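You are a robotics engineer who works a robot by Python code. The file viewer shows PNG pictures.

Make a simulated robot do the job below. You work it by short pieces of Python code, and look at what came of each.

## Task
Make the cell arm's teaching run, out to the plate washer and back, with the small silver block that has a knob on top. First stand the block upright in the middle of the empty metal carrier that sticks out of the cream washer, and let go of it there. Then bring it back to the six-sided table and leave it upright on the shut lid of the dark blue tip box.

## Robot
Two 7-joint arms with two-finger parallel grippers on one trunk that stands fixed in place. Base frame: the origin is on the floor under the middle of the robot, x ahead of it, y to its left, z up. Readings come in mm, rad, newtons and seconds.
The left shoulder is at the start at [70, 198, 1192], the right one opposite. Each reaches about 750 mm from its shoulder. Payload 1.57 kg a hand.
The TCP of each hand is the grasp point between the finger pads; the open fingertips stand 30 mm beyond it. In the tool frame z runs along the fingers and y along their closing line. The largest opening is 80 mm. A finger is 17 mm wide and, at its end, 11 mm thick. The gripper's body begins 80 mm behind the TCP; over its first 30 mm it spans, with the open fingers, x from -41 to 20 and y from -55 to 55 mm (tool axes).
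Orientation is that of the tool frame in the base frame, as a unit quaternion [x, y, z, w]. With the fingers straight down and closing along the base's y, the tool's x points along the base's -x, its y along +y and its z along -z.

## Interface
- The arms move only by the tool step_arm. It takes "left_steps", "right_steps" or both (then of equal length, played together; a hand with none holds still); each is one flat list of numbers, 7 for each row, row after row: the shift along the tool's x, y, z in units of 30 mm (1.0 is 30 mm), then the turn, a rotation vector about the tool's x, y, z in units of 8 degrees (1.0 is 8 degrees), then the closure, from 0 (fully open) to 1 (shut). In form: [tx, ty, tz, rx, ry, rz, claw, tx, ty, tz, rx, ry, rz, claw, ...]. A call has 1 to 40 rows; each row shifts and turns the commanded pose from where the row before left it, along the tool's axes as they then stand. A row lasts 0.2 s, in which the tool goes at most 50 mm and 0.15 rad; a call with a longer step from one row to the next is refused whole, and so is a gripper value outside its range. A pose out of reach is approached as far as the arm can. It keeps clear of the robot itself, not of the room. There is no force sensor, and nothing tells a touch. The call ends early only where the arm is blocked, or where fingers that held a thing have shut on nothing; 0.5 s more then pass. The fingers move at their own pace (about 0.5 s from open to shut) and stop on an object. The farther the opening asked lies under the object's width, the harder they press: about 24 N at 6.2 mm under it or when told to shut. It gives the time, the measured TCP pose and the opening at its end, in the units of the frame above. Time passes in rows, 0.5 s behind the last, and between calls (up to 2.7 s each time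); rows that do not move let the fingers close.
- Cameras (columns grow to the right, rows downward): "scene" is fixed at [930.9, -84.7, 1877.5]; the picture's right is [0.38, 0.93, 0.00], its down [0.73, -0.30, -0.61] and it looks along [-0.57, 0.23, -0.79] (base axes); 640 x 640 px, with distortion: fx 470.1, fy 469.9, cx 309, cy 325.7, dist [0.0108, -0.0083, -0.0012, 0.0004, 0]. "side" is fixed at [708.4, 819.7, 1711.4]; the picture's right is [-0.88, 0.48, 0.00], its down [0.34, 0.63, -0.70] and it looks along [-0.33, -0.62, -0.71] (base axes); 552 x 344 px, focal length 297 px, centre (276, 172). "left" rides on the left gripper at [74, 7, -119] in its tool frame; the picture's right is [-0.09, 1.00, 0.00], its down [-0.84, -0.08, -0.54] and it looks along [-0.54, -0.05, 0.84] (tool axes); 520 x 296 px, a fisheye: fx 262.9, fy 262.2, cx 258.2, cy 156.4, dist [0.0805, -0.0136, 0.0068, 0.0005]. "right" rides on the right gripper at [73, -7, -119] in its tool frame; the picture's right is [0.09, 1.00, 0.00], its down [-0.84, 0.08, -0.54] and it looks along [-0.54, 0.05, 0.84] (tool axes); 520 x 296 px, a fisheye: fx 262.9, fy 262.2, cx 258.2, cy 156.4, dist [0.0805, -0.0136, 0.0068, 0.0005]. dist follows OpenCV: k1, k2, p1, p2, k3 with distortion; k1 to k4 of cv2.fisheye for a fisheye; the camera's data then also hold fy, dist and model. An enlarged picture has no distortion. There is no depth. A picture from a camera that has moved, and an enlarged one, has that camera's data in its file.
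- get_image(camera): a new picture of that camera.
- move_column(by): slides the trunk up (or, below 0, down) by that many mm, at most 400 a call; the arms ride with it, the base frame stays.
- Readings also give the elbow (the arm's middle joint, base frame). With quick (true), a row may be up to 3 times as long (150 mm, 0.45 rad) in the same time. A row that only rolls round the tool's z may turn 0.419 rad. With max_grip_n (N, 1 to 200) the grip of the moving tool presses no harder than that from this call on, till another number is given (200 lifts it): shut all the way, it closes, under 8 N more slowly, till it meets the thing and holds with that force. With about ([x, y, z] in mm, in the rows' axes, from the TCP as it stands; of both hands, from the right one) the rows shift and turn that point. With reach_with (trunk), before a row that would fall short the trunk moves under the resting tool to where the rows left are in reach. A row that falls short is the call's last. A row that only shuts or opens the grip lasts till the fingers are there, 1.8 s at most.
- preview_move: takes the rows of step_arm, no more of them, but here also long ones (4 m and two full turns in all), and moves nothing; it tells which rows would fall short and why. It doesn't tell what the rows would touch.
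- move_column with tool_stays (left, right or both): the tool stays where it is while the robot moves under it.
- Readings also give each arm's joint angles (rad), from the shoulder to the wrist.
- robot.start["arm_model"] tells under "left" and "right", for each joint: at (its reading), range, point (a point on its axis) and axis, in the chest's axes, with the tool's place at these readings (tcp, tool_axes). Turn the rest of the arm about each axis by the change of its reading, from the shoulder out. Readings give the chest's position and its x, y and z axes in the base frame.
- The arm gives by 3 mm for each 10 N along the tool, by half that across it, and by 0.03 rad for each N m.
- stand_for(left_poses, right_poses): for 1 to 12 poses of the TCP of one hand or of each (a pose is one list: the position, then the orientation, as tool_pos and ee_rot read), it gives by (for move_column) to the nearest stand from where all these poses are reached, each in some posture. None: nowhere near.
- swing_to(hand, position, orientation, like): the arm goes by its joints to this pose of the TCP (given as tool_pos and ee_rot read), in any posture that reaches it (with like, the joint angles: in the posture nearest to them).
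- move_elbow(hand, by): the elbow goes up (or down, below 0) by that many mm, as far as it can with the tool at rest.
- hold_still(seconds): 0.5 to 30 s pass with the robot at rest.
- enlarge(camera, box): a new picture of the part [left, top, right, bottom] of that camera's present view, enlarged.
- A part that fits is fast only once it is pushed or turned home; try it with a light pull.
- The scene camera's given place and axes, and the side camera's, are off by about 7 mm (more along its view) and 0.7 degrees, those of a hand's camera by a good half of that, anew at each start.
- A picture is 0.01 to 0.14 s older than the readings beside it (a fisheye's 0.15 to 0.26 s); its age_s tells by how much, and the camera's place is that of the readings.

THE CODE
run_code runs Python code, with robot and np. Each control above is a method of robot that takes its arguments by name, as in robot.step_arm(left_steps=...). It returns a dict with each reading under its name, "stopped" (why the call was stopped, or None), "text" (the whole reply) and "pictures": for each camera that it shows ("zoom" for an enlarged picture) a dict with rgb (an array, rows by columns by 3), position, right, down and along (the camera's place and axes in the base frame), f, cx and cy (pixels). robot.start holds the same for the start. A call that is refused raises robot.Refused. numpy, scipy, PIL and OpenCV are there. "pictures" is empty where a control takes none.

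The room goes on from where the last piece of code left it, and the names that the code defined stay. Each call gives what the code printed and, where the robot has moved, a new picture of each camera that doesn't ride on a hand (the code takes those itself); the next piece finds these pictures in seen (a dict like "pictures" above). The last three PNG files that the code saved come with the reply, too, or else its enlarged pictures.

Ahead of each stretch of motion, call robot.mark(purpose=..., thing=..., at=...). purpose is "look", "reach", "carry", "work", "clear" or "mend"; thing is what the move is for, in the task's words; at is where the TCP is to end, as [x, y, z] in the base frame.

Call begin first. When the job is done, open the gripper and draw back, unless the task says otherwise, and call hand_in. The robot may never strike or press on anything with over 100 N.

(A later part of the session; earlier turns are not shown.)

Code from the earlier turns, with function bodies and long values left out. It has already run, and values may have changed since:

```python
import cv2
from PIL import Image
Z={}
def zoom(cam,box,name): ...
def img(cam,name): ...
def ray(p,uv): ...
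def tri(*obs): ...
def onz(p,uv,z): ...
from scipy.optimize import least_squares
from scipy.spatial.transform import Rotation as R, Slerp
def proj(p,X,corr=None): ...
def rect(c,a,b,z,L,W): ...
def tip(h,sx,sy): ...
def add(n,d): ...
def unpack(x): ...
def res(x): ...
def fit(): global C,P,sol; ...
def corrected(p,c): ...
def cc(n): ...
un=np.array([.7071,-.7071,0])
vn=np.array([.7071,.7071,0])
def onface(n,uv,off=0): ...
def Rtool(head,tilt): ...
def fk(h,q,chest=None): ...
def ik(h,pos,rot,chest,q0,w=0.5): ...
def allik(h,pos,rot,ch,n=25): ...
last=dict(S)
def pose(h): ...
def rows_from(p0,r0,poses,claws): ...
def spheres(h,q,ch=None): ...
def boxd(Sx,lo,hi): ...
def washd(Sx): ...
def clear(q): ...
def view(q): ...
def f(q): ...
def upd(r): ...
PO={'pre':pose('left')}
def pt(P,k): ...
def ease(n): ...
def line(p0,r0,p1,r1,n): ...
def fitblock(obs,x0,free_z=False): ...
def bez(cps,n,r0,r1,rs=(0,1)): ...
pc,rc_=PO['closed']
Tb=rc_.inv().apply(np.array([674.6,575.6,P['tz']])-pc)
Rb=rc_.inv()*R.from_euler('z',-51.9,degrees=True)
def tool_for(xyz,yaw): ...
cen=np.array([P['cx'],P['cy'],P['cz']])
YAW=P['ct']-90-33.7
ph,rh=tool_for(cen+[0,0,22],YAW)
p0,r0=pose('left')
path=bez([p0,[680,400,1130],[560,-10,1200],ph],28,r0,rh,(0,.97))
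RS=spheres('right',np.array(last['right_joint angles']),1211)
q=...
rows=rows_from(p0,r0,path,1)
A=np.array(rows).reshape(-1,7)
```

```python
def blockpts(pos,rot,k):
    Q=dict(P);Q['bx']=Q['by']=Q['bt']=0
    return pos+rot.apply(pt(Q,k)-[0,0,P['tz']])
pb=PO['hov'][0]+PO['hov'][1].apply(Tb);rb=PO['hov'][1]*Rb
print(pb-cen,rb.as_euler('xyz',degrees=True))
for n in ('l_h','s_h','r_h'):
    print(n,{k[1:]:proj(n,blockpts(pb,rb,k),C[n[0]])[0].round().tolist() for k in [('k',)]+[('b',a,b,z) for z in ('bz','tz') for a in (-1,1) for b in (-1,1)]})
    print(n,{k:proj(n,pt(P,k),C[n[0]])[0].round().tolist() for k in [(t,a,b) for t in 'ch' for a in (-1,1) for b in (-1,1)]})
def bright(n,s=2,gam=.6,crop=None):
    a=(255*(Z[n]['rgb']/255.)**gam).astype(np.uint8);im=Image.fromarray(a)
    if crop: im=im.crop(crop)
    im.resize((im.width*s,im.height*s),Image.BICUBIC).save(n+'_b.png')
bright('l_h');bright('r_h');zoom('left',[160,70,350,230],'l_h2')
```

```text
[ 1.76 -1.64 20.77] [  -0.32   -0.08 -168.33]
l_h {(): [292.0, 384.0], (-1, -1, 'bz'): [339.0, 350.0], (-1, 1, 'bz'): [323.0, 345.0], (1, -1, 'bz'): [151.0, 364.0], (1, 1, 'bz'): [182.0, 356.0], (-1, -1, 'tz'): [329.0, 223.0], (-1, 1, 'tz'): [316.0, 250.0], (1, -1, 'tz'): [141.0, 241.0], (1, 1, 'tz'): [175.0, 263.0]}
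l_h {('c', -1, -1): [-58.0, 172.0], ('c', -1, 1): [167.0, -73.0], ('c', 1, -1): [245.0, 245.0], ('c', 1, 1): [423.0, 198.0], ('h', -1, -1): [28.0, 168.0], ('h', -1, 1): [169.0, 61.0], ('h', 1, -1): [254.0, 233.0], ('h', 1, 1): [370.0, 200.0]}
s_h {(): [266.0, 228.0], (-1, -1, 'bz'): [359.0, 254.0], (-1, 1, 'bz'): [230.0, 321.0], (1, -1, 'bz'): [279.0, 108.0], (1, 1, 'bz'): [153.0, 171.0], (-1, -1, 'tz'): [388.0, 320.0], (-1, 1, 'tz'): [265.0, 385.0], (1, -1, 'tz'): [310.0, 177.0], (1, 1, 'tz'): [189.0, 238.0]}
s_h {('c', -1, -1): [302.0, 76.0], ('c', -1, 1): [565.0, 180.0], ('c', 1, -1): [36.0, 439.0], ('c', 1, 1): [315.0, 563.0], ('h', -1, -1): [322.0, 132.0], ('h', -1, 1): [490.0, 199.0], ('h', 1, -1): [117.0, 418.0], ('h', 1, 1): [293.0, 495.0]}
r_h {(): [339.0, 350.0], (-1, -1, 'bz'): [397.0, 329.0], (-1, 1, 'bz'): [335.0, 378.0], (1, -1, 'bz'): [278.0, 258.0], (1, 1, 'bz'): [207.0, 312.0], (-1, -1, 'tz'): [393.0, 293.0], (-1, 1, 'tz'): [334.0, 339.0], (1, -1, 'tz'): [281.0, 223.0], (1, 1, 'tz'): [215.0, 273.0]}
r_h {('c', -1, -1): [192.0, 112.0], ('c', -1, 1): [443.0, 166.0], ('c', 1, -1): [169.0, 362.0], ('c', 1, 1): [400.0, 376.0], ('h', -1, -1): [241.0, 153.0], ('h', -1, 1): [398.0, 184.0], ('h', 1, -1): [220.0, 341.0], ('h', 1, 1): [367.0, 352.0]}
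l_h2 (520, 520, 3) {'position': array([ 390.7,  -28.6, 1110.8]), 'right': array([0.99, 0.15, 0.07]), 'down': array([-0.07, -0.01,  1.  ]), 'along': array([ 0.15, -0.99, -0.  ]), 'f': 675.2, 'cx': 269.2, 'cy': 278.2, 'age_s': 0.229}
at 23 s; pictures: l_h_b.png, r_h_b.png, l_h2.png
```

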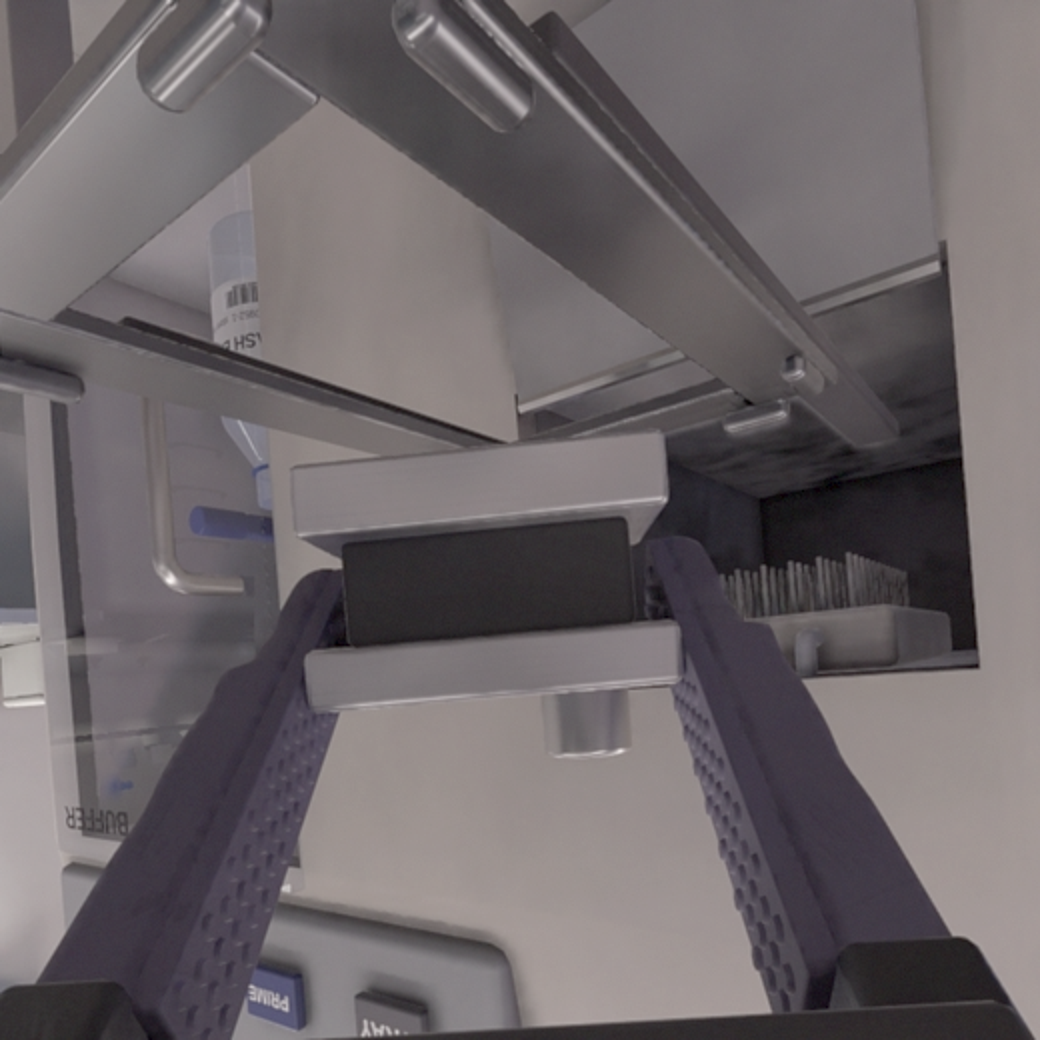

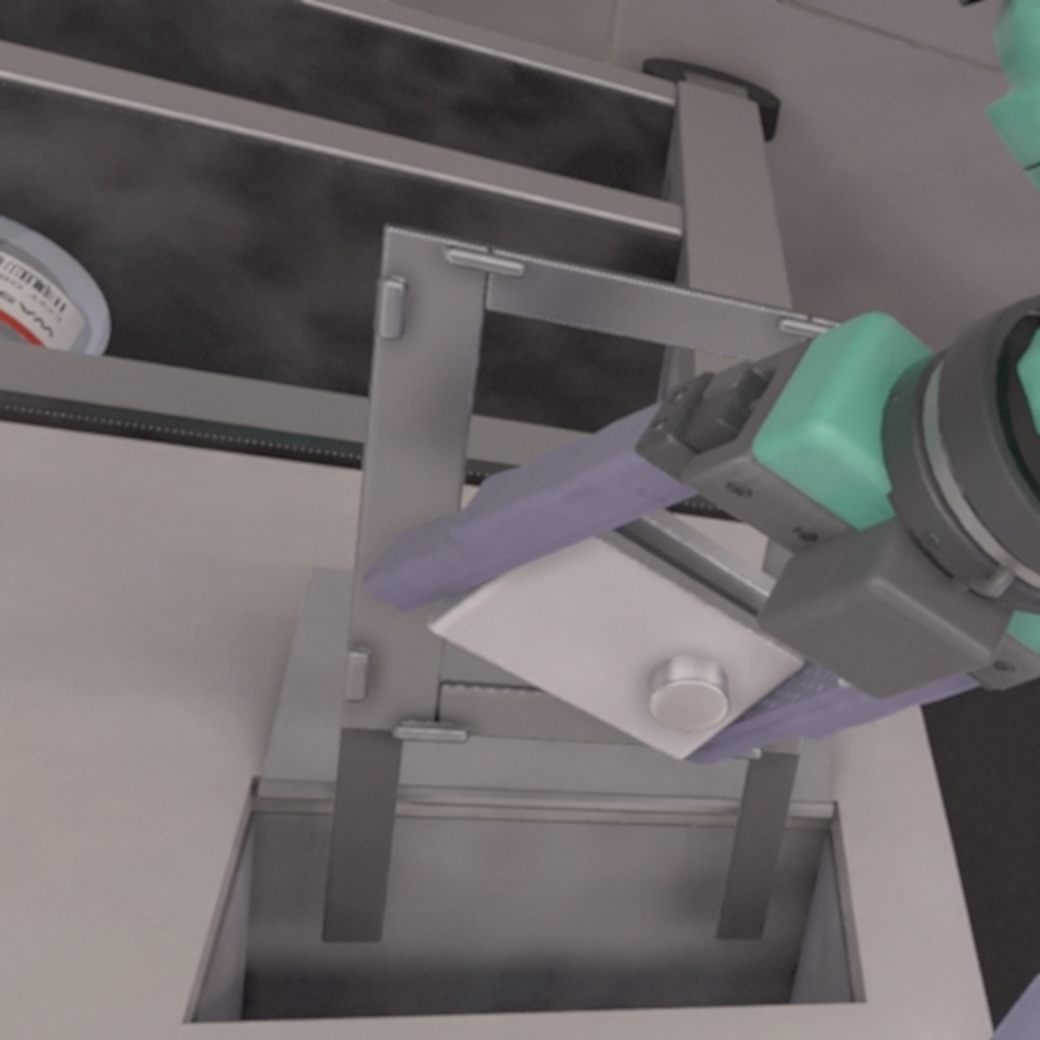

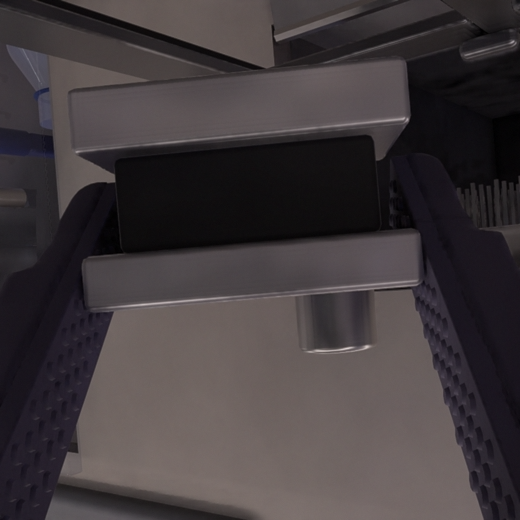

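```python
def relfit(obs,pb,rb):
    names=list(obs)
    def f(x):
        pos=pb+x[:3];rot=R.from_rotvec(x[3:6])*rb;r=[]
        for i,n in enumerate(names):
            dc=x[6+6*i:12+6*i]
            for k,uv in obs[n].items():
                X=blockpts(pos,rot,k) if k[0] in 'bk' else pt(P,k)
                r+=list((proj(n,X,C[n[0]]+dc)[0]-uv)/1.3)
            r+=list(dc[:3]/3)+list(dc[3:]/.008)
        return np.r_[r,x[3:6]/.02]
    s=least_squares(f,np.zeros(6+6*len(names)),x_scale='jac',loss='soft_l1')
    sd=np.sqrt(np.diag(np.linalg.inv(s.jac.T@s.jac)))
    print('d',s.x[:3],np.degrees(s.x[3:6]),'sd',sd[:3],np.degrees(sd[3:6]),'rms',np.sqrt(np.mean(s.fun**2)),np.abs(s.fun).max())
    return pb+s.x[:3],R.from_rotvec(s.x[3:6])*rb
LB={('b',1,-1,'tz'):(146.5,233),('b',-1,-1,'tz'):(331,215),('b',1,-1,'bz2'):(149,268),('b',-1,-1,'bz2'):(333,249),('b',1,-1,'bz'):(156,355),('b',-1,-1,'bz'):(340,341),('b',1,-1,'bz1'):(154,326),('b',-1,-1,'bz1'):(338.5,310.5)}
obh={'l_h':{**LB,('h',-1,1):(159,50),('h',-1,-1):(25,160),('h',1,1):(367,195)},
's_h':{('k',):(271,235),('b',1,1,'bz'):(161,175),('b',-1,1,'bz'):(236,326),('b',1,-1,'bz'):(285,113),('b',-1,-1,'tz'):(391,326),('c',-1,1):(565,180),('c',1,1):(314,560),('h',-1,-1):(323,132),('h',1,-1):(117,418),('h',1,1):(292,494)},
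'r_h':{('k',):(344.5,352),('b',1,1,'bz'):(215,313.5),('b',-1,1,'bz'):(340.5,379),('b',-1,-1,'bz'):(402,331.5),('c',-1,-1):(192.5,113),('h',-1,-1):(242.5,154),('h',1,-1):(220,341),('c',1,-1):(170,363.5),('c',1,1):(400,376.5)}}
pbv,rbv=relfit(obh,pb,rb)
print(pbv-cen,(pbv-cen)@un,(pbv-cen)@vn,rbv.as_euler('xyz',degrees=True),YAW)
```

```text
d [2.51 0.66 0.33] [-0.35  0.23 -0.29] sd [0.31 0.41 0.37] [0.52 0.33 0.36] rms 0.6043476283218044 1.721876188687212
[ 4.27 -0.98 21.1 ] 3.7110584909541733 2.327054561715569 [  -0.02   -0.38 -168.63] -168.62146731005078
at 23 s; pictures: none, as the robot has not moved
```

```python
p0,r0=pose('left');d=cen-pbv+[0,0,-0.7];pd=p0+d
path=bez([p0,p0+[d[0],d[1],-6],pd],6,r0,r0)
robot.mark(purpose='carry',thing='small silver block into the middle of the metal carrier',at=[float(v) for v in pd])
upd(robot.step_arm(left_steps=rows_from(p0,r0,path,1)))
PO['set']=pose('left');print(PO['set'][0]-pd,np.degrees((PO['set'][1]*r0.inv()).as_rotvec()))
zoom('left',[110,0,410,230],'l_s');zoom('scene',[125,350,225,450],'s_s');zoom('right',[10,80,110,185],'r_s')
bright('l_s');bright('r_s');bright('s_s',1,.8)
```

```text
time: 24.7
left_tool_pos: [406.9, -165.8, 1089.5]
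left_ee_rot: [0.556, 0.678, -0.304, 0.373]
left_grip_width: 59.8
left_joint angles: [1.304, 0.489, -1.431, 2.119, 1.086, -0.733, 0.339]
left_elbow: [295.5, 289.8, 1154.7]
right_tool_pos: [308.6, 29.9, 1475.2]
right_ee_rot: [0.18, 0.938, 0.284, 0.08]
right_grip_width: 80.1
right_joint angles: [2.433, 0.288, -0.923, 1.304, 2.154, -1.883, 1.939]
right_elbow: [218.4, -247.7, 1409.8]
left joints allow a turn about the tool's z of: [5.76, -3.142]
trunk travel left (down, up): [-786.0, 154.0]
chest position: [2.9, -0.2, 1212.4]
chest axes: [[1.0, 0.0, -0.0015], [0.0, 1.0, 0.0], [0.0015, 0.0, 1.0]]
[-0.13 -0.18  3.1 ] [-0.28 -0.43 -0.07]
l_s (520, 520, 3) {'position': array([ 386.2,  -27.9, 1091.9]), 'right': array([0.99, 0.15, 0.08]), 'down': array([-0.08, -0.01,  1.  ]), 'along': array([ 0.15, -0.99,  0.  ]), 'f': 373.7, 'cx': 256.1, 'cy': 337.3, 'age_s': 0.235}
s_s (640, 640, 3) {'position': array([ 930.9,  -84.7, 1877.5]), 'right': array([0.38, 0.93, 0.  ]), 'down': array([ 0.73, -0.3 , -0.61]), 'along': array([-0.57,  0.23, -0.79]), 'f': 3007.2, 'cx': 1176.5, 'cy': -155.9, 'age_s': 0.083}
r_s (520, 520, 3) {'position': array([ 209.2,   -8.1, 1566.3]), 'right': array([0.21, 0.81, 0.56]), 'down': array([ 0.66, -0.53,  0.53]), 'along': array([ 0.72,  0.26, -0.64]), 'f': 785.5, 'cx': 1003.6, 'cy': 358.3, 'age_s': 0.198}
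at 25 s; pictures: scene, side, l_s_b.png, r_s_b.png, s_s_b.png
```

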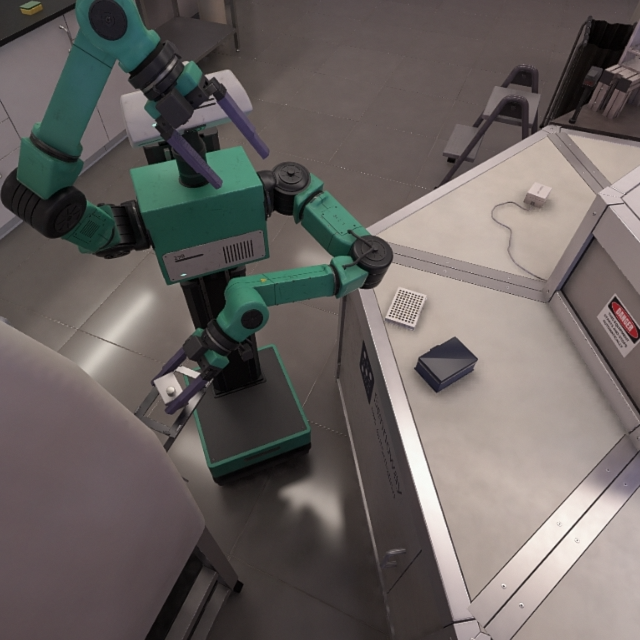

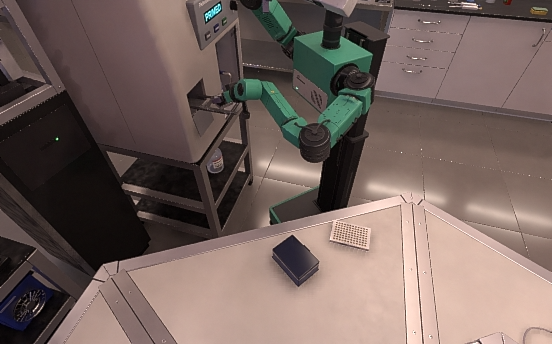

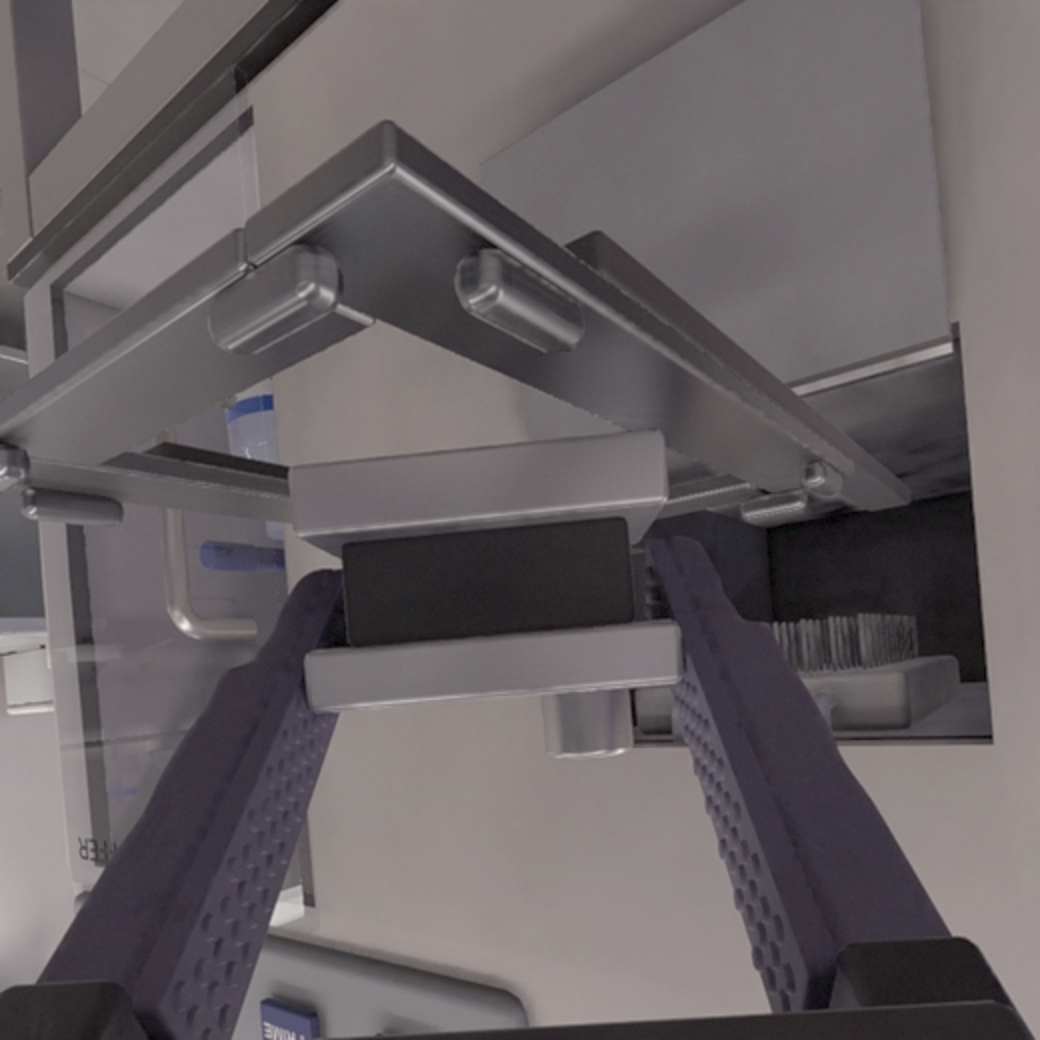

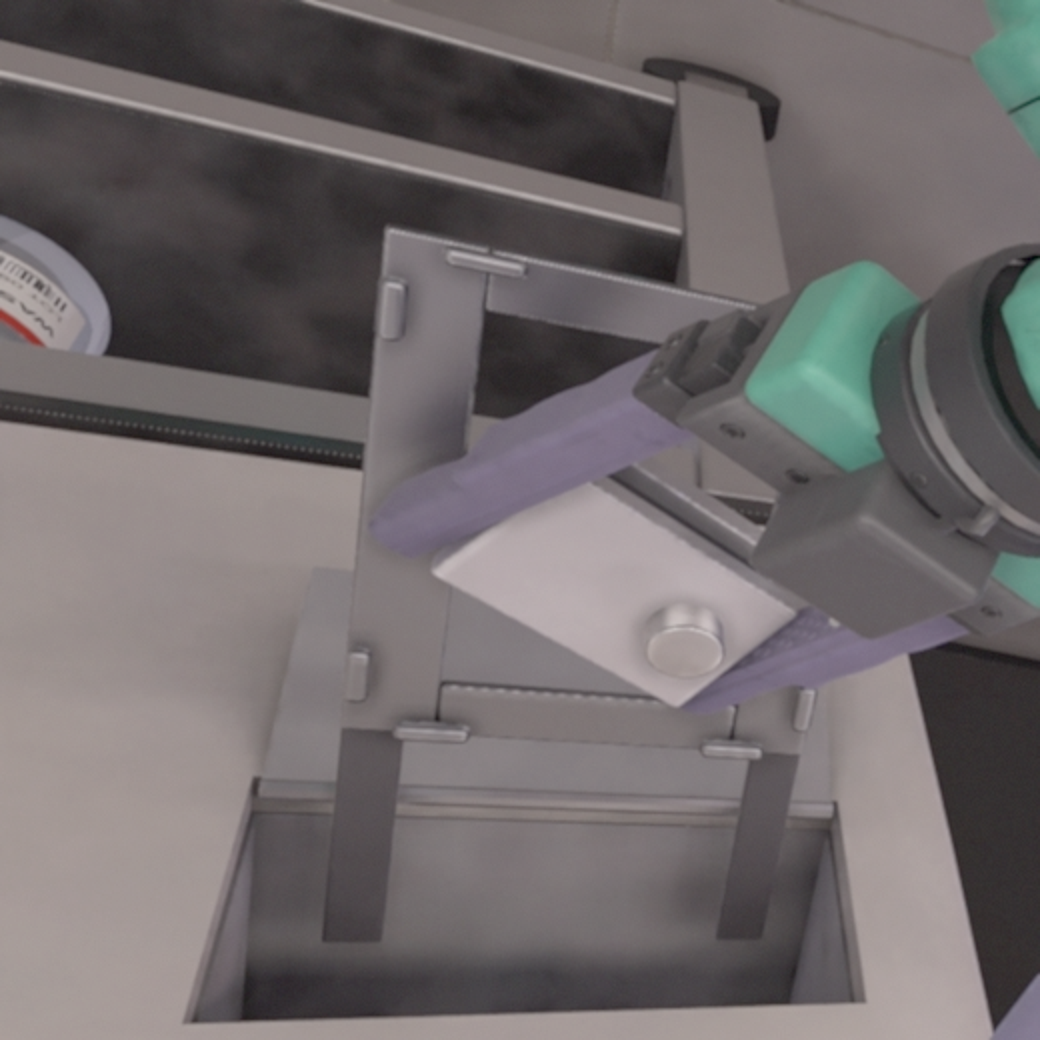

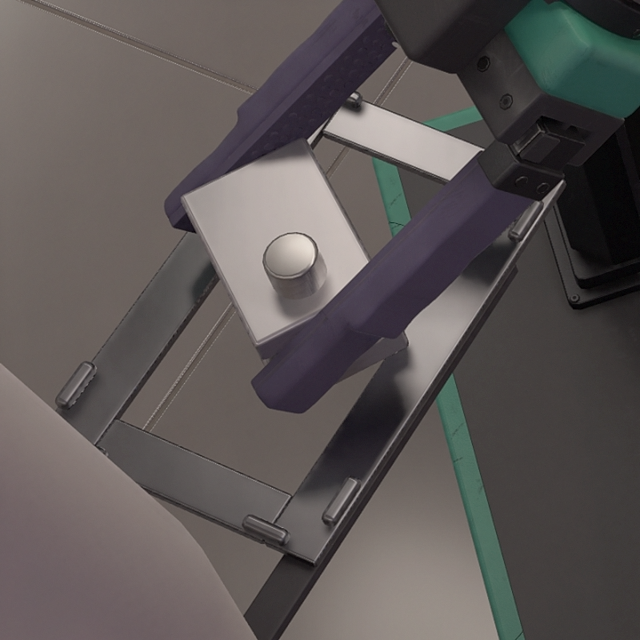

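```python
obs_={'l_s':{**LB,('h',-1,1):(188,160),('c',-1,1):(197.5,83.5),('h',-1,-1):(50,233),('h',1,1):(374,242.5)},
's_s':{('k',):(291,255),('b',1,1,'bz'):(182,196),('b',-1,1,'bz'):(257,345),('b',1,-1,'bz'):(304,135),('b',-1,-1,'tz'):(408,346),('c',-1,1):(565,180),('c',1,1):(314,560),('h',-1,-1):(323,132),('h',1,-1):(117,418),('h',1,1):(292,494)},
'r_s':{('k',):(342.5,325.5),('b',1,1,'bz'):(217,285.5),('b',-1,1,'bz'):(338.5,353.5),('b',-1,-1,'bz'):(397.5,306),('c',-1,-1):(193,114.5),('h',-1,-1):(243,155),('h',1,-1):(220.5,341),('h',1,1):(367,353),('c',1,-1):(170.5,364),('c',1,1):(400,377)}}
pbs,rbs=relfit(obs_,cen,rbv)
print(pbs-cen,(pbs-cen)@un,(pbs-cen)@vn,rbs.as_euler('xyz',degrees=True))
# has the carrier itself shifted between the two pictures?
def shift(a,b,box):
    g=lambda n:cv2.cvtColor(Z[n]['rgb'],cv2.COLOR_RGB2GRAY)[box[1]:box[3],box[0]:box[2]].astype(np.float32)
    w=np.eye(2,3,dtype=np.float32);cv2.findTransformECC(g(a),g(b),w,cv2.MOTION_TRANSLATION);return w[:,2]
print('r carrier tip',shift('r_h','r_s',(180,100,280,175)),'r root',shift('r_h','r_s',(160,315,240,380)),'r bottle',shift('r_h','r_s',(0,100,70,190)),'r opening',shift('r_h','r_s',(85,470,150,520)))
print('s',shift('s_h','s_s',(230,470,370,570)),shift('s_h','s_s',(350,125,400,165)))
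zoom('left',[270,70,340,120],'l_corner')
```

```text
d [0.32 1.03 1.01] [-0.22 -0.5  -0.17] sd [0.27 0.41 0.31] [0.52 0.33 0.37] rms 0.5747476389468128 1.6653358177857258
[0.32 1.03 1.01] -0.5027072332482139 0.9522905437747159 [   0.29    0.07 -168.8 ]
r carrier tip [0.17 0.47] r root [0.39 0.1 ] r bottle [ 0.2  -0.14] r opening [0.12 0.11]
s [ 0.06 -0.23] [ 0.   -0.05]
l_corner (520, 520, 3) {'position': array([ 386.2,  -27.9, 1091.9]), 'right': array([0.99, 0.15, 0.08]), 'down': array([-0.08, -0.01,  1.  ]), 'along': array([ 0.15, -0.99,  0.  ]), 'f': 1834.5, 'cx': -83.2, 'cy': 706.6, 'age_s': 0.235}
at 25 s; pictures: l_corner.png
```

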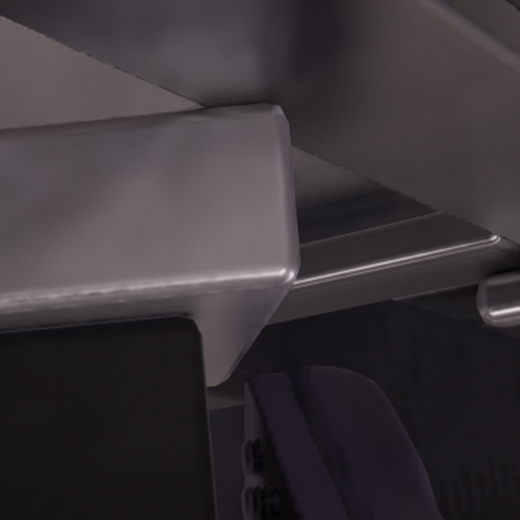

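```python
robot.mark(purpose='clear',thing='small silver block in the metal carrier',at=[float(v) for v in pose('left')[0]])
upd(robot.step_arm(left_steps=[0,0,0,0,0,0,0]))
zoom('scene',[125,350,225,450],'s_o0')
upd(robot.hold_still(seconds=2))
PO['open']=pose('left')
zoom('left',[110,0,410,230],'l_o');zoom('scene',[125,350,225,450],'s_o');zoom('right',[10,80,110,185],'r_o')
print(shift('s_o0','s_o',(240,210,335,305)),shift('s_s','s_o',(240,210,335,305)))
```

```text
time: 25.4
left_tool_pos: [407.8, -165.4, 1085.7]
left_ee_rot: [0.556, 0.679, -0.306, 0.369]
left_grip_width: 80.0
left_joint angles: [1.299, 0.49, -1.435, 2.117, 1.086, -0.73, 0.337]
left_elbow: [292.5, 292.8, 1153.2]
right_tool_pos: [310.6, 28.9, 1474.4]
right_ee_rot: [0.18, 0.938, 0.284, 0.079]
right_grip_width: 80.1
right_joint angles: [2.433, 0.286, -0.925, 1.302, 2.154, -1.883, 1.937]
right_elbow: [218.4, -247.7, 1409.8]
left joints allow a turn about the tool's z of: [5.76, -3.142]
trunk travel left (down, up): [-786.0, 154.0]
chest position: [3.6, -0.6, 1212.4]
chest axes: [[1.0, 0.0, -0.0027], [0.0, 1.0, 0.0002], [0.0027, -0.0002, 1.0]]
s_o0 (640, 640, 3) {'position': array([ 930.9,  -84.7, 1877.5]), 'right': array([0.38, 0.93, 0.  ]), 'down': array([ 0.73, -0.3 , -0.61]), 'along': array([-0.57,  0.23, -0.79]), 'f': 3007.2, 'cx': 1176.5, 'cy': -155.9, 'age_s': 0.102}
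time: 27.4
left_tool_pos: [407.7, -165.6, 1085.4]
left_ee_rot: [0.556, 0.679, -0.305, 0.37]
left_grip_width: 80.0
left_joint angles: [1.299, 0.49, -1.435, 2.119, 1.086, -0.731, 0.337]
left_elbow: [296.1, 294.1, 1153.6]
right_tool_pos: [309.4, 28.9, 1475.7]
right_ee_rot: [0.179, 0.939, 0.284, 0.079]
right_grip_width: 80.1
right_joint angles: [2.433, 0.286, -0.923, 1.302, 2.154, -1.883, 1.939]
right_elbow: [218.4, -247.7, 1409.8]
trunk travel left (down, up): [-786.0, 154.0]
chest position: [3.1, -0.5, 1212.5]
chest axes: [[1.0, 0.0, -0.0022], [0.0, 1.0, 0.0001], [0.0022, -0.0001, 1.0]]
l_o (520, 520, 3) {'position': array([ 385.7,  -27.7, 1088.8]), 'right': array([0.99, 0.15, 0.07]), 'down': array([-0.07, -0.01,  1.  ]), 'along': array([ 0.15, -0.99, -0.  ]), 'f': 373.7, 'cx': 256.1, 'cy': 337.3, 'age_s': 0.229}
s_o (640, 640, 3) {'position': array([ 930.9,  -84.7, 1877.5]), 'right': array([0.38, 0.93, 0.  ]), 'down': array([ 0.73, -0.3 , -0.61]), 'along': array([-0.57,  0.23, -0.79]), 'f': 3007.2, 'cx': 1176.5, 'cy': -155.9, 'age_s': 0.11}
r_o (520, 520, 3) {'position': array([ 210.6,   -7.3, 1567.8]), 'right': array([0.21, 0.81, 0.56]), 'down': array([ 0.66, -0.53,  0.53]), 'along': array([ 0.72,  0.26, -0.64]), 'f': 785.5, 'cx': 1003.6, 'cy': 358.3, 'age_s': 0.191}
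[ 0.01 -0.01] [-0.29  0.16]
at 27 s; pictures: scene, side, l_o.png, s_o.png, r_o.png
```

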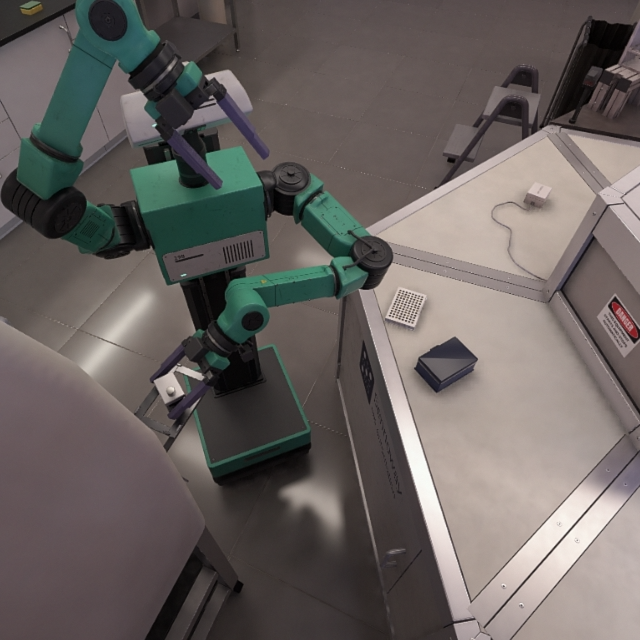

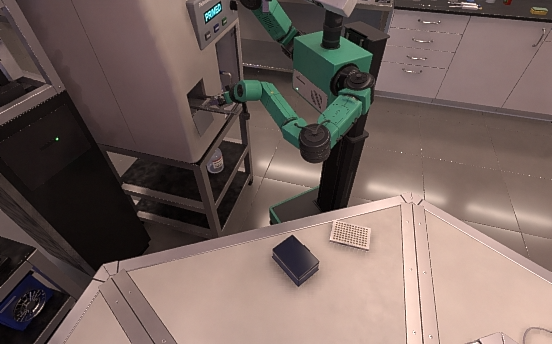

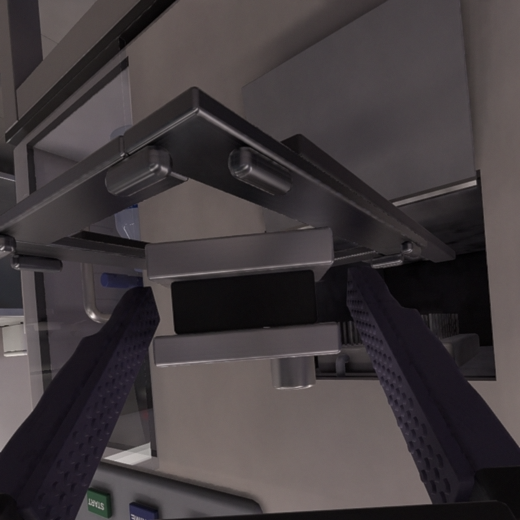

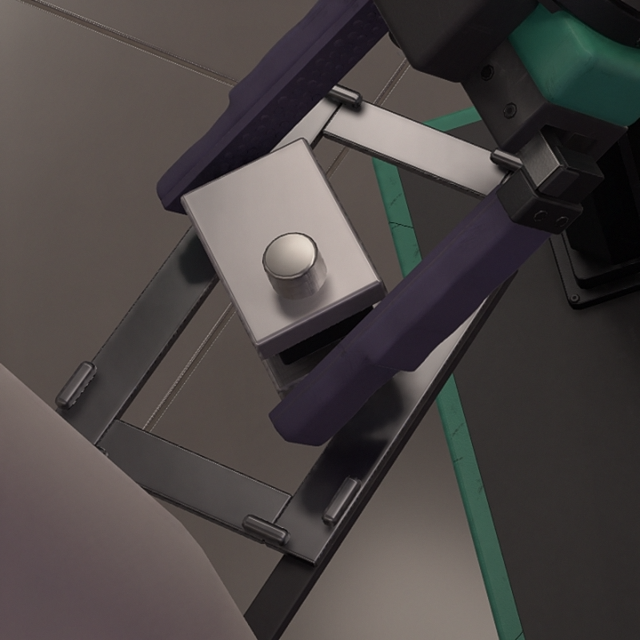

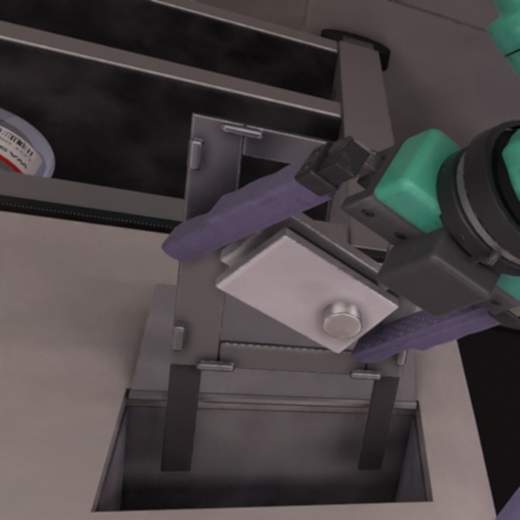

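```python
zoom('scene',[405,325,485,405],'s_box2');print('box shift px',shift('s_box','s_box2',(50,70,600,560)))
p0,r0=pose('left')
robot.mark(purpose='reach',thing='small silver block with a knob',at=[float(v) for v in p0+[0,0,3]])
upd(robot.step_arm(left_steps=rows_from(p0,r0,[(p0+[0,0,3],r0)],.12)+[0,0,0,0,0,0,1]))
PO['cl2']=pose('left')
zoom('left',[160,70,350,230],'l_cl2');zoom('scene',[125,350,225,450],'s_cl2')
print(shift('l_h2','l_cl2',(90,110,390,290)),shift('s_o','s_cl2',(240,210,335,305)))
p0,r0=pose('left')
Tb=r0.inv().apply(np.r_[pbs[:2]-(pbv-pb)[:2],1054.6]-p0)
boxc=np.array([P['xx'],P['xy'],P['xz']+1])
ph2,rh2=tool_for(boxc+[0,0,18],P['xt']);print(Tb,ph2)
path=bez([p0,p0+[0,0,110],[540,40,1170],[520,420,1130],ph2+[0,0,80],ph2],29,r0,rh2,(.03,.95))
q=np.array(last['left_joint angles'])
for i,(p,r) in enumerate(path):
    q,e=ik('left',p,r,1212,q);Sx=spheres('left',q,1212)
    if i%3==0 or i<6: print(p.round(),q,round(e,1),int(washd(Sx).min()),int((np.linalg.norm(Sx[:,None,:3]-RS[None,:,:3],axis=2)-Sx[:,None,3]-RS[None,:,3]).min()))
rows=rows_from(p0,r0,path,1);A=np.array(rows).reshape(-1,7);print(np.linalg.norm(A[:,:3],axis=1).max()*30,np.radians(np.linalg.norm(A[:,3:6],axis=1).max()*8))
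print(robot.preview_move(left_steps=rows)['text'])
```

```text
s_box2 (640, 640, 3) {'position': array([ 930.9,  -84.7, 1877.5]), 'right': array([0.38, 0.93, 0.  ]), 'down': array([ 0.73, -0.3 , -0.61]), 'along': array([-0.57,  0.23, -0.79]), 'f': 3762.9, 'cx': -767.2, 'cy': 5.3, 'age_s': 0.11}
box shift px [-0.05  0.1 ]
time: 28.5
left_tool_pos: [406.8, -164.2, 1089.5]
left_ee_rot: [0.556, 0.679, -0.305, 0.37]
left_grip_width: 59.8
left_joint angles: [1.306, 0.49, -1.428, 2.121, 1.094, -0.735, 0.337]
left_elbow: [294.2, 294.1, 1156.5]
right_tool_pos: [309.3, 28.9, 1475.7]
right_ee_rot: [0.179, 0.939, 0.284, 0.079]
right_grip_width: 80.1
right_joint angles: [2.433, 0.286, -0.923, 1.304, 2.154, -1.883, 1.939]
right_elbow: [218.4, -247.7, 1409.8]
left joints allow a turn about the tool's z of: [5.76, -3.142]
trunk travel left (down, up): [-786.0, 154.0]
chest position: [3.2, -0.5, 1212.5]
chest axes: [[1.0, 0.0, -0.0023], [0.0, 1.0, 0.0001], [0.0023, -0.0001, 1.0]]
l_cl2 (520, 520, 3) {'position': array([ 387.7,  -27.8, 1091.3]), 'right': array([0.99, 0.15, 0.08]), 'down': array([-0.07, -0.01,  1.  ]), 'along': array([ 0.15, -0.99,  0.  ]), 'f': 675.2, 'cx': 269.2, 'cy': 278.2, 'age_s': 0.25}
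s_cl2 (640, 640, 3) {'position': array([ 930.9,  -84.7, 1877.5]), 'right': array([0.38, 0.93, 0.  ]), 'down': array([ 0.73, -0.3 , -0.61]), 'along': array([-0.57,  0.23, -0.79]), 'f': 3007.2, 'cx': 1176.5, 'cy': -155.9, 'age_s': 0.098}
[1.49 2.83] [0.88 0.99]
[26.44 -0.55 23.42] [447.94 459.91 963.  ]
[ 407. -164. 1092.] [ 1.31  0.49 -1.42  2.11  1.11 -0.74  0.33] 0.0 62 171
[ 407. -164. 1098.] [ 1.33  0.49 -1.41  2.12  1.13 -0.75  0.33] 0.0 62 165
[ 409. -161. 1109.] [ 1.35  0.5  -1.4   2.12  1.17 -0.76  0.32] 0.0 63 156
[ 412. -154. 1121.] [ 1.36  0.51 -1.37  2.14  1.17 -0.79  0.35] 0.0 66 144
[ 419. -142. 1134.] [ 1.37  0.55 -1.33  2.16  1.18 -0.82  0.38] 0.0 71 133
[ 427. -123. 1144.] [ 1.37  0.6  -1.3   2.19  1.18 -0.85  0.41] 0.0 80 127
[ 436.  -99. 1151.] [ 1.36  0.67 -1.26  2.23  1.18 -0.87  0.44] 0.0 93 125
[ 464.   -7. 1158.] [ 1.26  0.94 -1.11  2.36  1.16 -0.92  0.49] 0.0 147 152
[ 484.  106. 1149.] [ 0.93  1.25 -0.8   2.44  1.14 -0.9   0.51] 0.0 217 199
[ 492.  225. 1128.] [ 0.75  1.7  -0.78  2.45  1.06 -0.58  0.67] 0.0 284 263
[ 487.  335. 1095.] [ 0.85  1.92 -1.13  2.36  0.75 -0.37  0.96] 0.0 357 326
[ 470.  418. 1049.] [ 1.1   1.95 -1.56  2.22  0.35 -0.32  1.26] 0.0 423 331
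[452. 455. 997.] [ 1.33  1.92 -1.94  2.08 -0.09 -0.33  1.63] 0.0 460 334
[448. 460. 965.] [ 1.46  1.89 -2.13  1.96 -0.36 -0.27  1.86] 0.0 466 335
40.59725215908725 0.09171220813220418
every row is in reach
at 29 s; pictures: scene, side, s_box2.png, l_cl2.png, s_cl2.png
```

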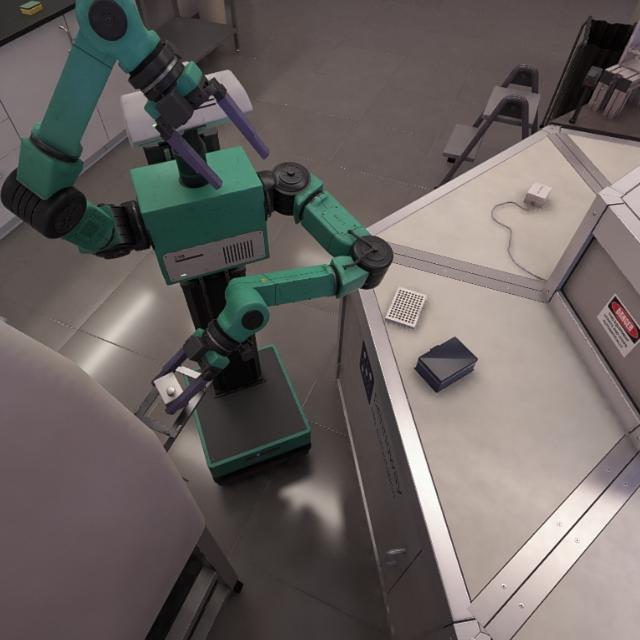

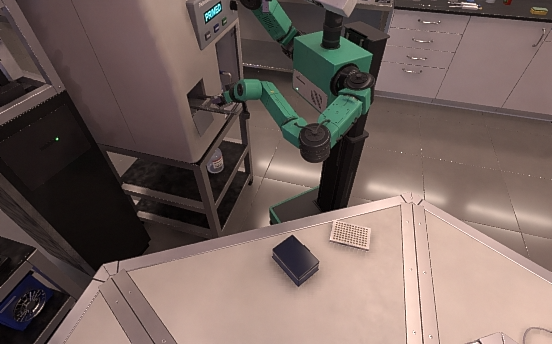

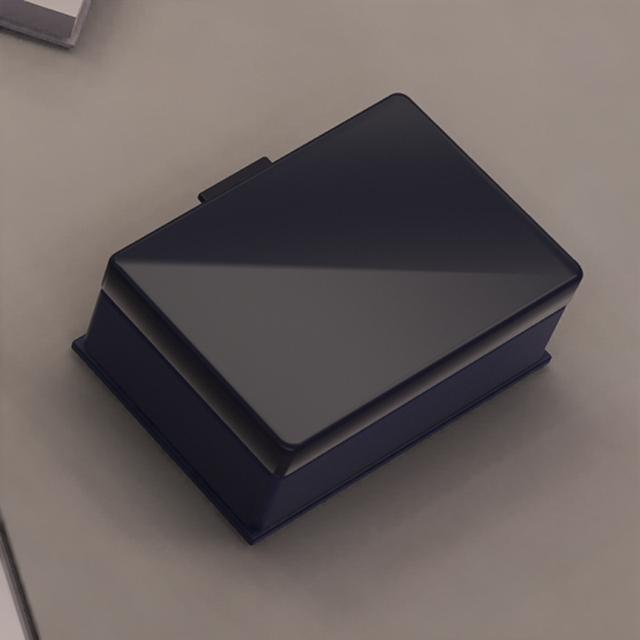

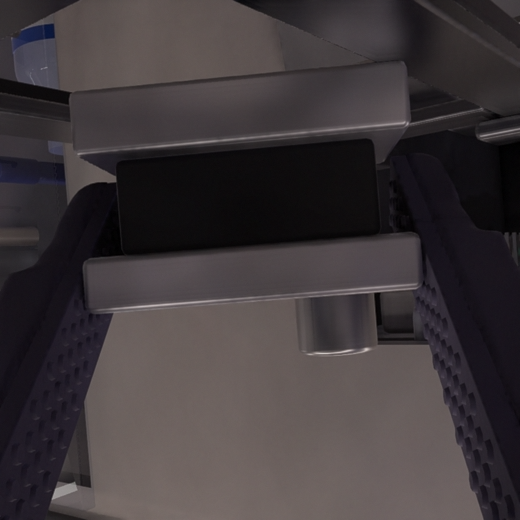

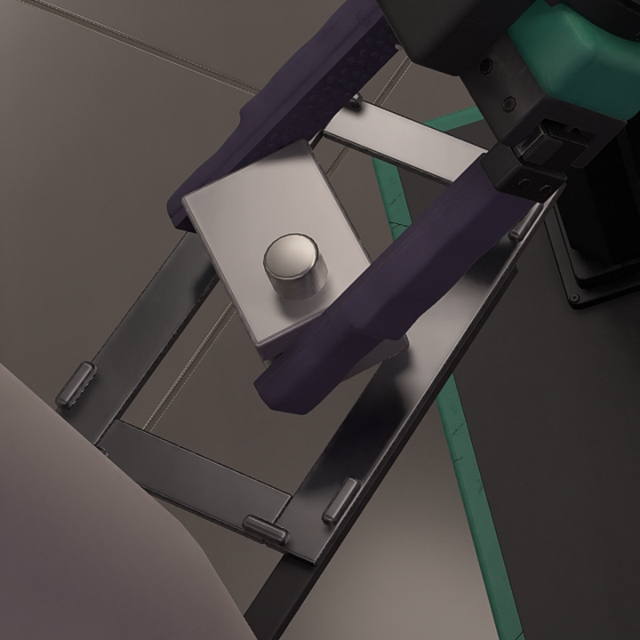

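```python
path=bez([p0,p0+[0,0,110],[590,30,1170],[610,420,1130],ph2+[0,0,80],ph2],28,r0,rh2,(.03,.95))
rows=rows_from(p0,r0,path,1);A=np.array(rows).reshape(-1,7);print(np.linalg.norm(A[:,:3],axis=1).max()*30,max((p-cen)@un for p,r in path))
pv=robot.preview_move(left_steps=rows);print(pv['text'])
if pv['text'].startswith('every'):
    robot.mark(purpose='carry',thing='small silver block to the lid of the dark blue tip box',at=[float(v) for v in ph2])
    upd(robot.step_arm(left_steps=rows))
    PO['hov2']=pose('left');print(PO['hov2'][0]-ph2,np.degrees((PO['hov2'][1]*rh2.inv()).as_rotvec()))
    zoom('left',[60,0,460,230],'l_x');zoom('scene',[400,310,500,410],'s_x');zoom('side',[250,215,340,295],'d_x')
```

```text
43.45111456228829 -5.96817605487952
every row is in reach
time: 35.0
left_tool_pos: [448.3, 458.0, 964.4]
left_ee_rot: [-0.082, 0.873, 0.042, 0.479]
left_grip_width: 59.8
left_joint angles: [1.62, 1.925, -2.265, 1.997, -0.246, -0.298, 1.693]
left_elbow: [5.7, 438.0, 1191.3]
right_tool_pos: [308.6, 31.2, 1474.9]
right_ee_rot: [0.18, 0.939, 0.283, 0.078]
right_grip_width: 80.1
right_joint angles: [2.431, 0.288, -0.925, 1.304, 2.154, -1.883, 1.937]
right_elbow: [218.5, -246.7, 1407.7]
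left joints allow a turn about the tool's z of: [6.283, -1.92]
trunk travel left (down, up): [-786.0, 154.0]
chest position: [2.6, 1.5, 1212.7]
chest axes: [[1.0, 0.0, -0.0016], [0.0, 1.0, -0.0016], [0.0016, 0.0016, 1.0]]
[ 0.36 -1.91  1.4 ] [-0.16 -0.03 -0.02]
l_x (520, 520, 3) {'position': array([309.5, 438.8, 965.9]), 'right': array([-0.13,  0.99,  0.07]), 'down': array([ 0.01, -0.07,  1.  ]), 'along': array([0.99, 0.13, 0.  ]), 'f': 256.5, 'cx': 256.5, 'cy': 318.5, 'age_s': 0.242}
s_x (640, 640, 3) {'position': array([ 930.9,  -84.7, 1877.5]), 'right': array([0.38, 0.93, 0.  ]), 'down': array([ 0.73, -0.3 , -0.61]), 'along': array([-0.57,  0.23, -0.79]), 'f': 3009.7, 'cx': -581.4, 'cy': 100.2, 'age_s': 0.09}
d_x (344, 552, 3) {'position': array([ 708.4,  819.7, 1711.4]), 'right': array([-0.88,  0.48,  0.  ]), 'down': array([ 0.34,  0.63, -0.7 ]), 'along': array([-0.33, -0.62, -0.71]), 'f': 1277.4, 'cx': 194.3, 'cy': -184.9, 'age_s': 0.086}
at 35 s; pictures: scene, side, l_x.png, s_x.png, d_x.png
```

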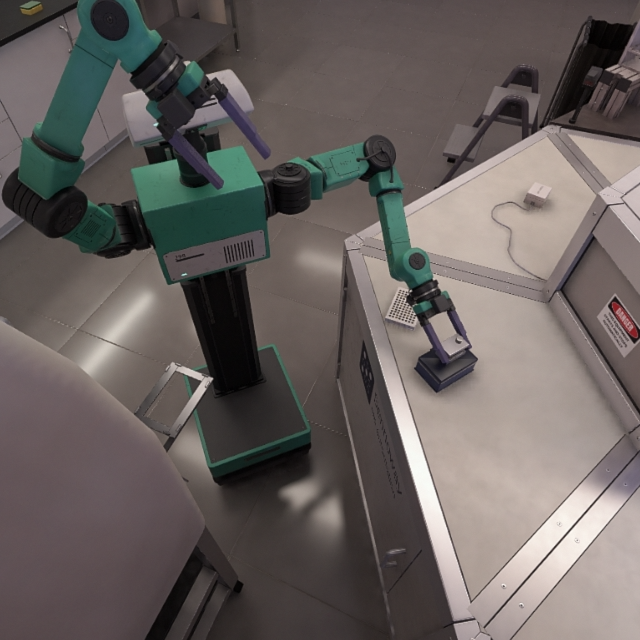

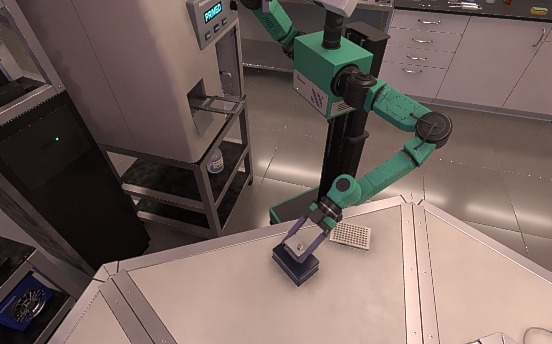

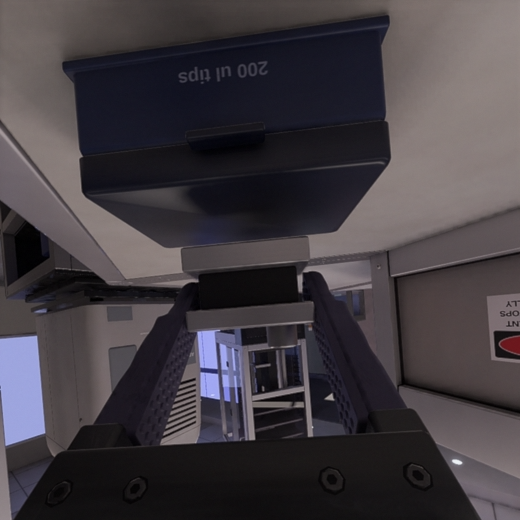

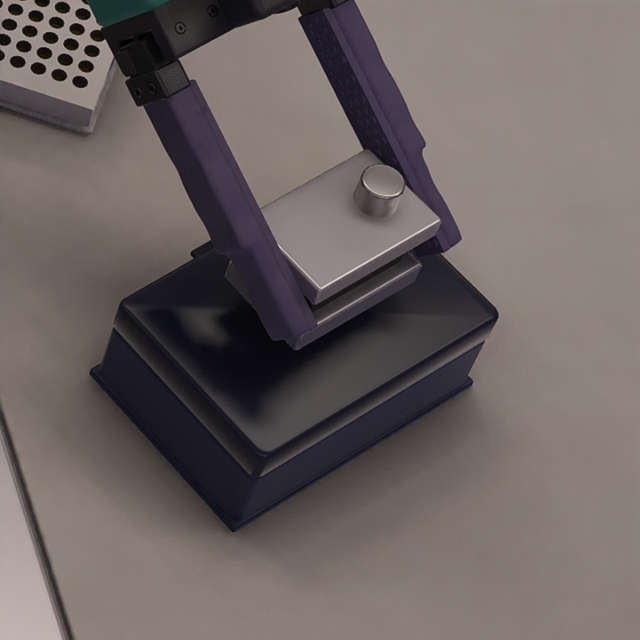

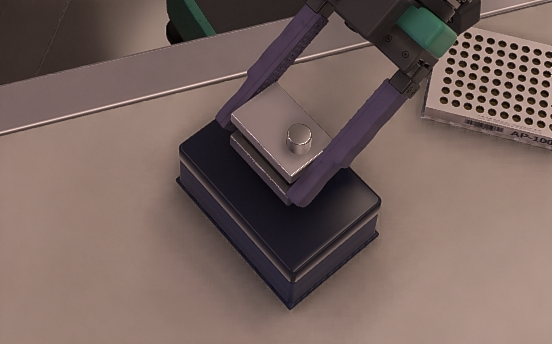

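```python
pb2=PO['hov2'][0]+PO['hov2'][1].apply(Tb);rb2=PO['hov2'][1]*Rb
obx={'l_x':{('b',1,-1,'tz'):(182,248),('b',-1,-1,'tz'):(308.5,236),('b',1,-1,'bz'):(188,332),('b',-1,-1,'bz'):(314.5,322),('x',1,-1):(81,195),('x',-1,-1):(391,161),('x',1,1):(164,247),('x',-1,1):(337,231),('f',1,-1):(63,63),('f',-1,-1):(389,16)},
's_x':{('k',):(383,181),('b',1,1,'bz'):(318,290),('b',-1,1,'bz'):(441,219),('b',-1,-1,'bz'):(365,149),('b',1,1,'tz'):(298,349),('b',-1,1,'tz'):(415,280),('x',-1,1):(500,314),('x',1,1):(263,456),('x',1,-1):(119,304),('f',1,1):(234,531),('f',1,-1):(90,372),('f',-1,1):(474,383)},
'd_x':{('k',):(299,135),('b',1,1,'bz'):(230,116),('b',-1,1,'bz'):(292,177),('b',1,-1,'bz'):(275,82),('x',-1,-1):(382,201),('x',-1,1):(293,275),('x',1,1):(177,148),('f',-1,1):(290,309),('f',1,1):(175,179),('f',-1,-1):(379,234)}}
pbx,rbx=relfit(obx,pb2,rb2)
print(pb2,pbx,boxc,rbx.as_euler('xyz',degrees=True))
```

```text
d [-1.29  2.53 -1.17] [ 0.44 -0.23 -0.18] sd [0.49 0.38 0.45] [0.41 0.58 0.47] rms 0.783561505019119 2.1767756297755514
[453.87 458.29 929.52] [452.58 460.82 928.35] [453.5  460.3  910.12] [  0.31   0.23 -79.38]
at 35 s; pictures: none, as the robot has not moved
```

```python
p0,r0=pose('left');pd=p0+[0.8,-0.5,-18]
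robot.mark(purpose='carry',thing='small silver block onto the lid of the dark blue tip box',at=[float(v) for v in pd])
upd(robot.step_arm(left_steps=rows_from(p0,r0,line(p0,r0,pd,r0,5),1)))
print(pose('left')[0]-pd)
zoom('left',[130,50,390,200],'l_y');zoom('scene',[400,310,500,410],'s_y');zoom('side',[250,215,340,295],'d_y')
bright('l_y',1,.6)
```

```text
time: 36.4
left_tool_pos: [448.1, 456.9, 945.0]
left_ee_rot: [-0.082, 0.873, 0.043, 0.479]
left_grip_width: 59.8
left_joint angles: [1.665, 1.883, -2.349, 1.918, -0.429, -0.278, 1.883]
left_elbow: [16.3, 445.7, 1187.9]
right_tool_pos: [308.5, 31.2, 1475.7]
right_ee_rot: [0.179, 0.939, 0.283, 0.08]
right_grip_width: 80.1
right_joint angles: [2.431, 0.288, -0.925, 1.302, 2.152, -1.883, 1.936]
right_elbow: [218.5, -246.7, 1407.7]
left joints allow a turn about the tool's z of: [6.283, -1.396]
trunk travel left (down, up): [-786.0, 154.0]
chest position: [1.5, 1.4, 1212.6]
chest axes: [[1.0, 0.0001, -0.0011], [-0.0001, 1.0, -0.0013], [0.0011, 0.0013, 1.0]]
[-1.  -0.6 -1.4]
l_y (520, 520, 3) {'position': array([310.2, 437. , 947.8]), 'right': array([-0.13,  0.99,  0.07]), 'down': array([ 0.01, -0.07,  1.  ]), 'along': array([0.99, 0.13, 0.  ]), 'f': 469.9, 'cx': 255.6, 'cy': 324.6, 'age_s': 0.23}
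s_y (640, 640, 3) {'position': array([ 930.9,  -84.7, 1877.5]), 'right': array([0.38, 0.93, 0.  ]), 'down': array([ 0.73, -0.3 , -0.61]), 'along': array([-0.57,  0.23, -0.79]), 'f': 3009.7, 'cx': -581.4, 'cy': 100.2, 'age_s': 0.111}
d_y (344, 552, 3) {'position': array([ 708.4,  819.7, 1711.4]), 'right': array([-0.88,  0.48,  0.  ]), 'down': array([ 0.34,  0.63, -0.7 ]), 'along': array([-0.33, -0.62, -0.71]), 'f': 1277.4, 'cx': 194.3, 'cy': -184.9, 'age_s': 0.108}
at 36 s; pictures: scene, side, s_y.png, d_y.png, l_y_b.png
```

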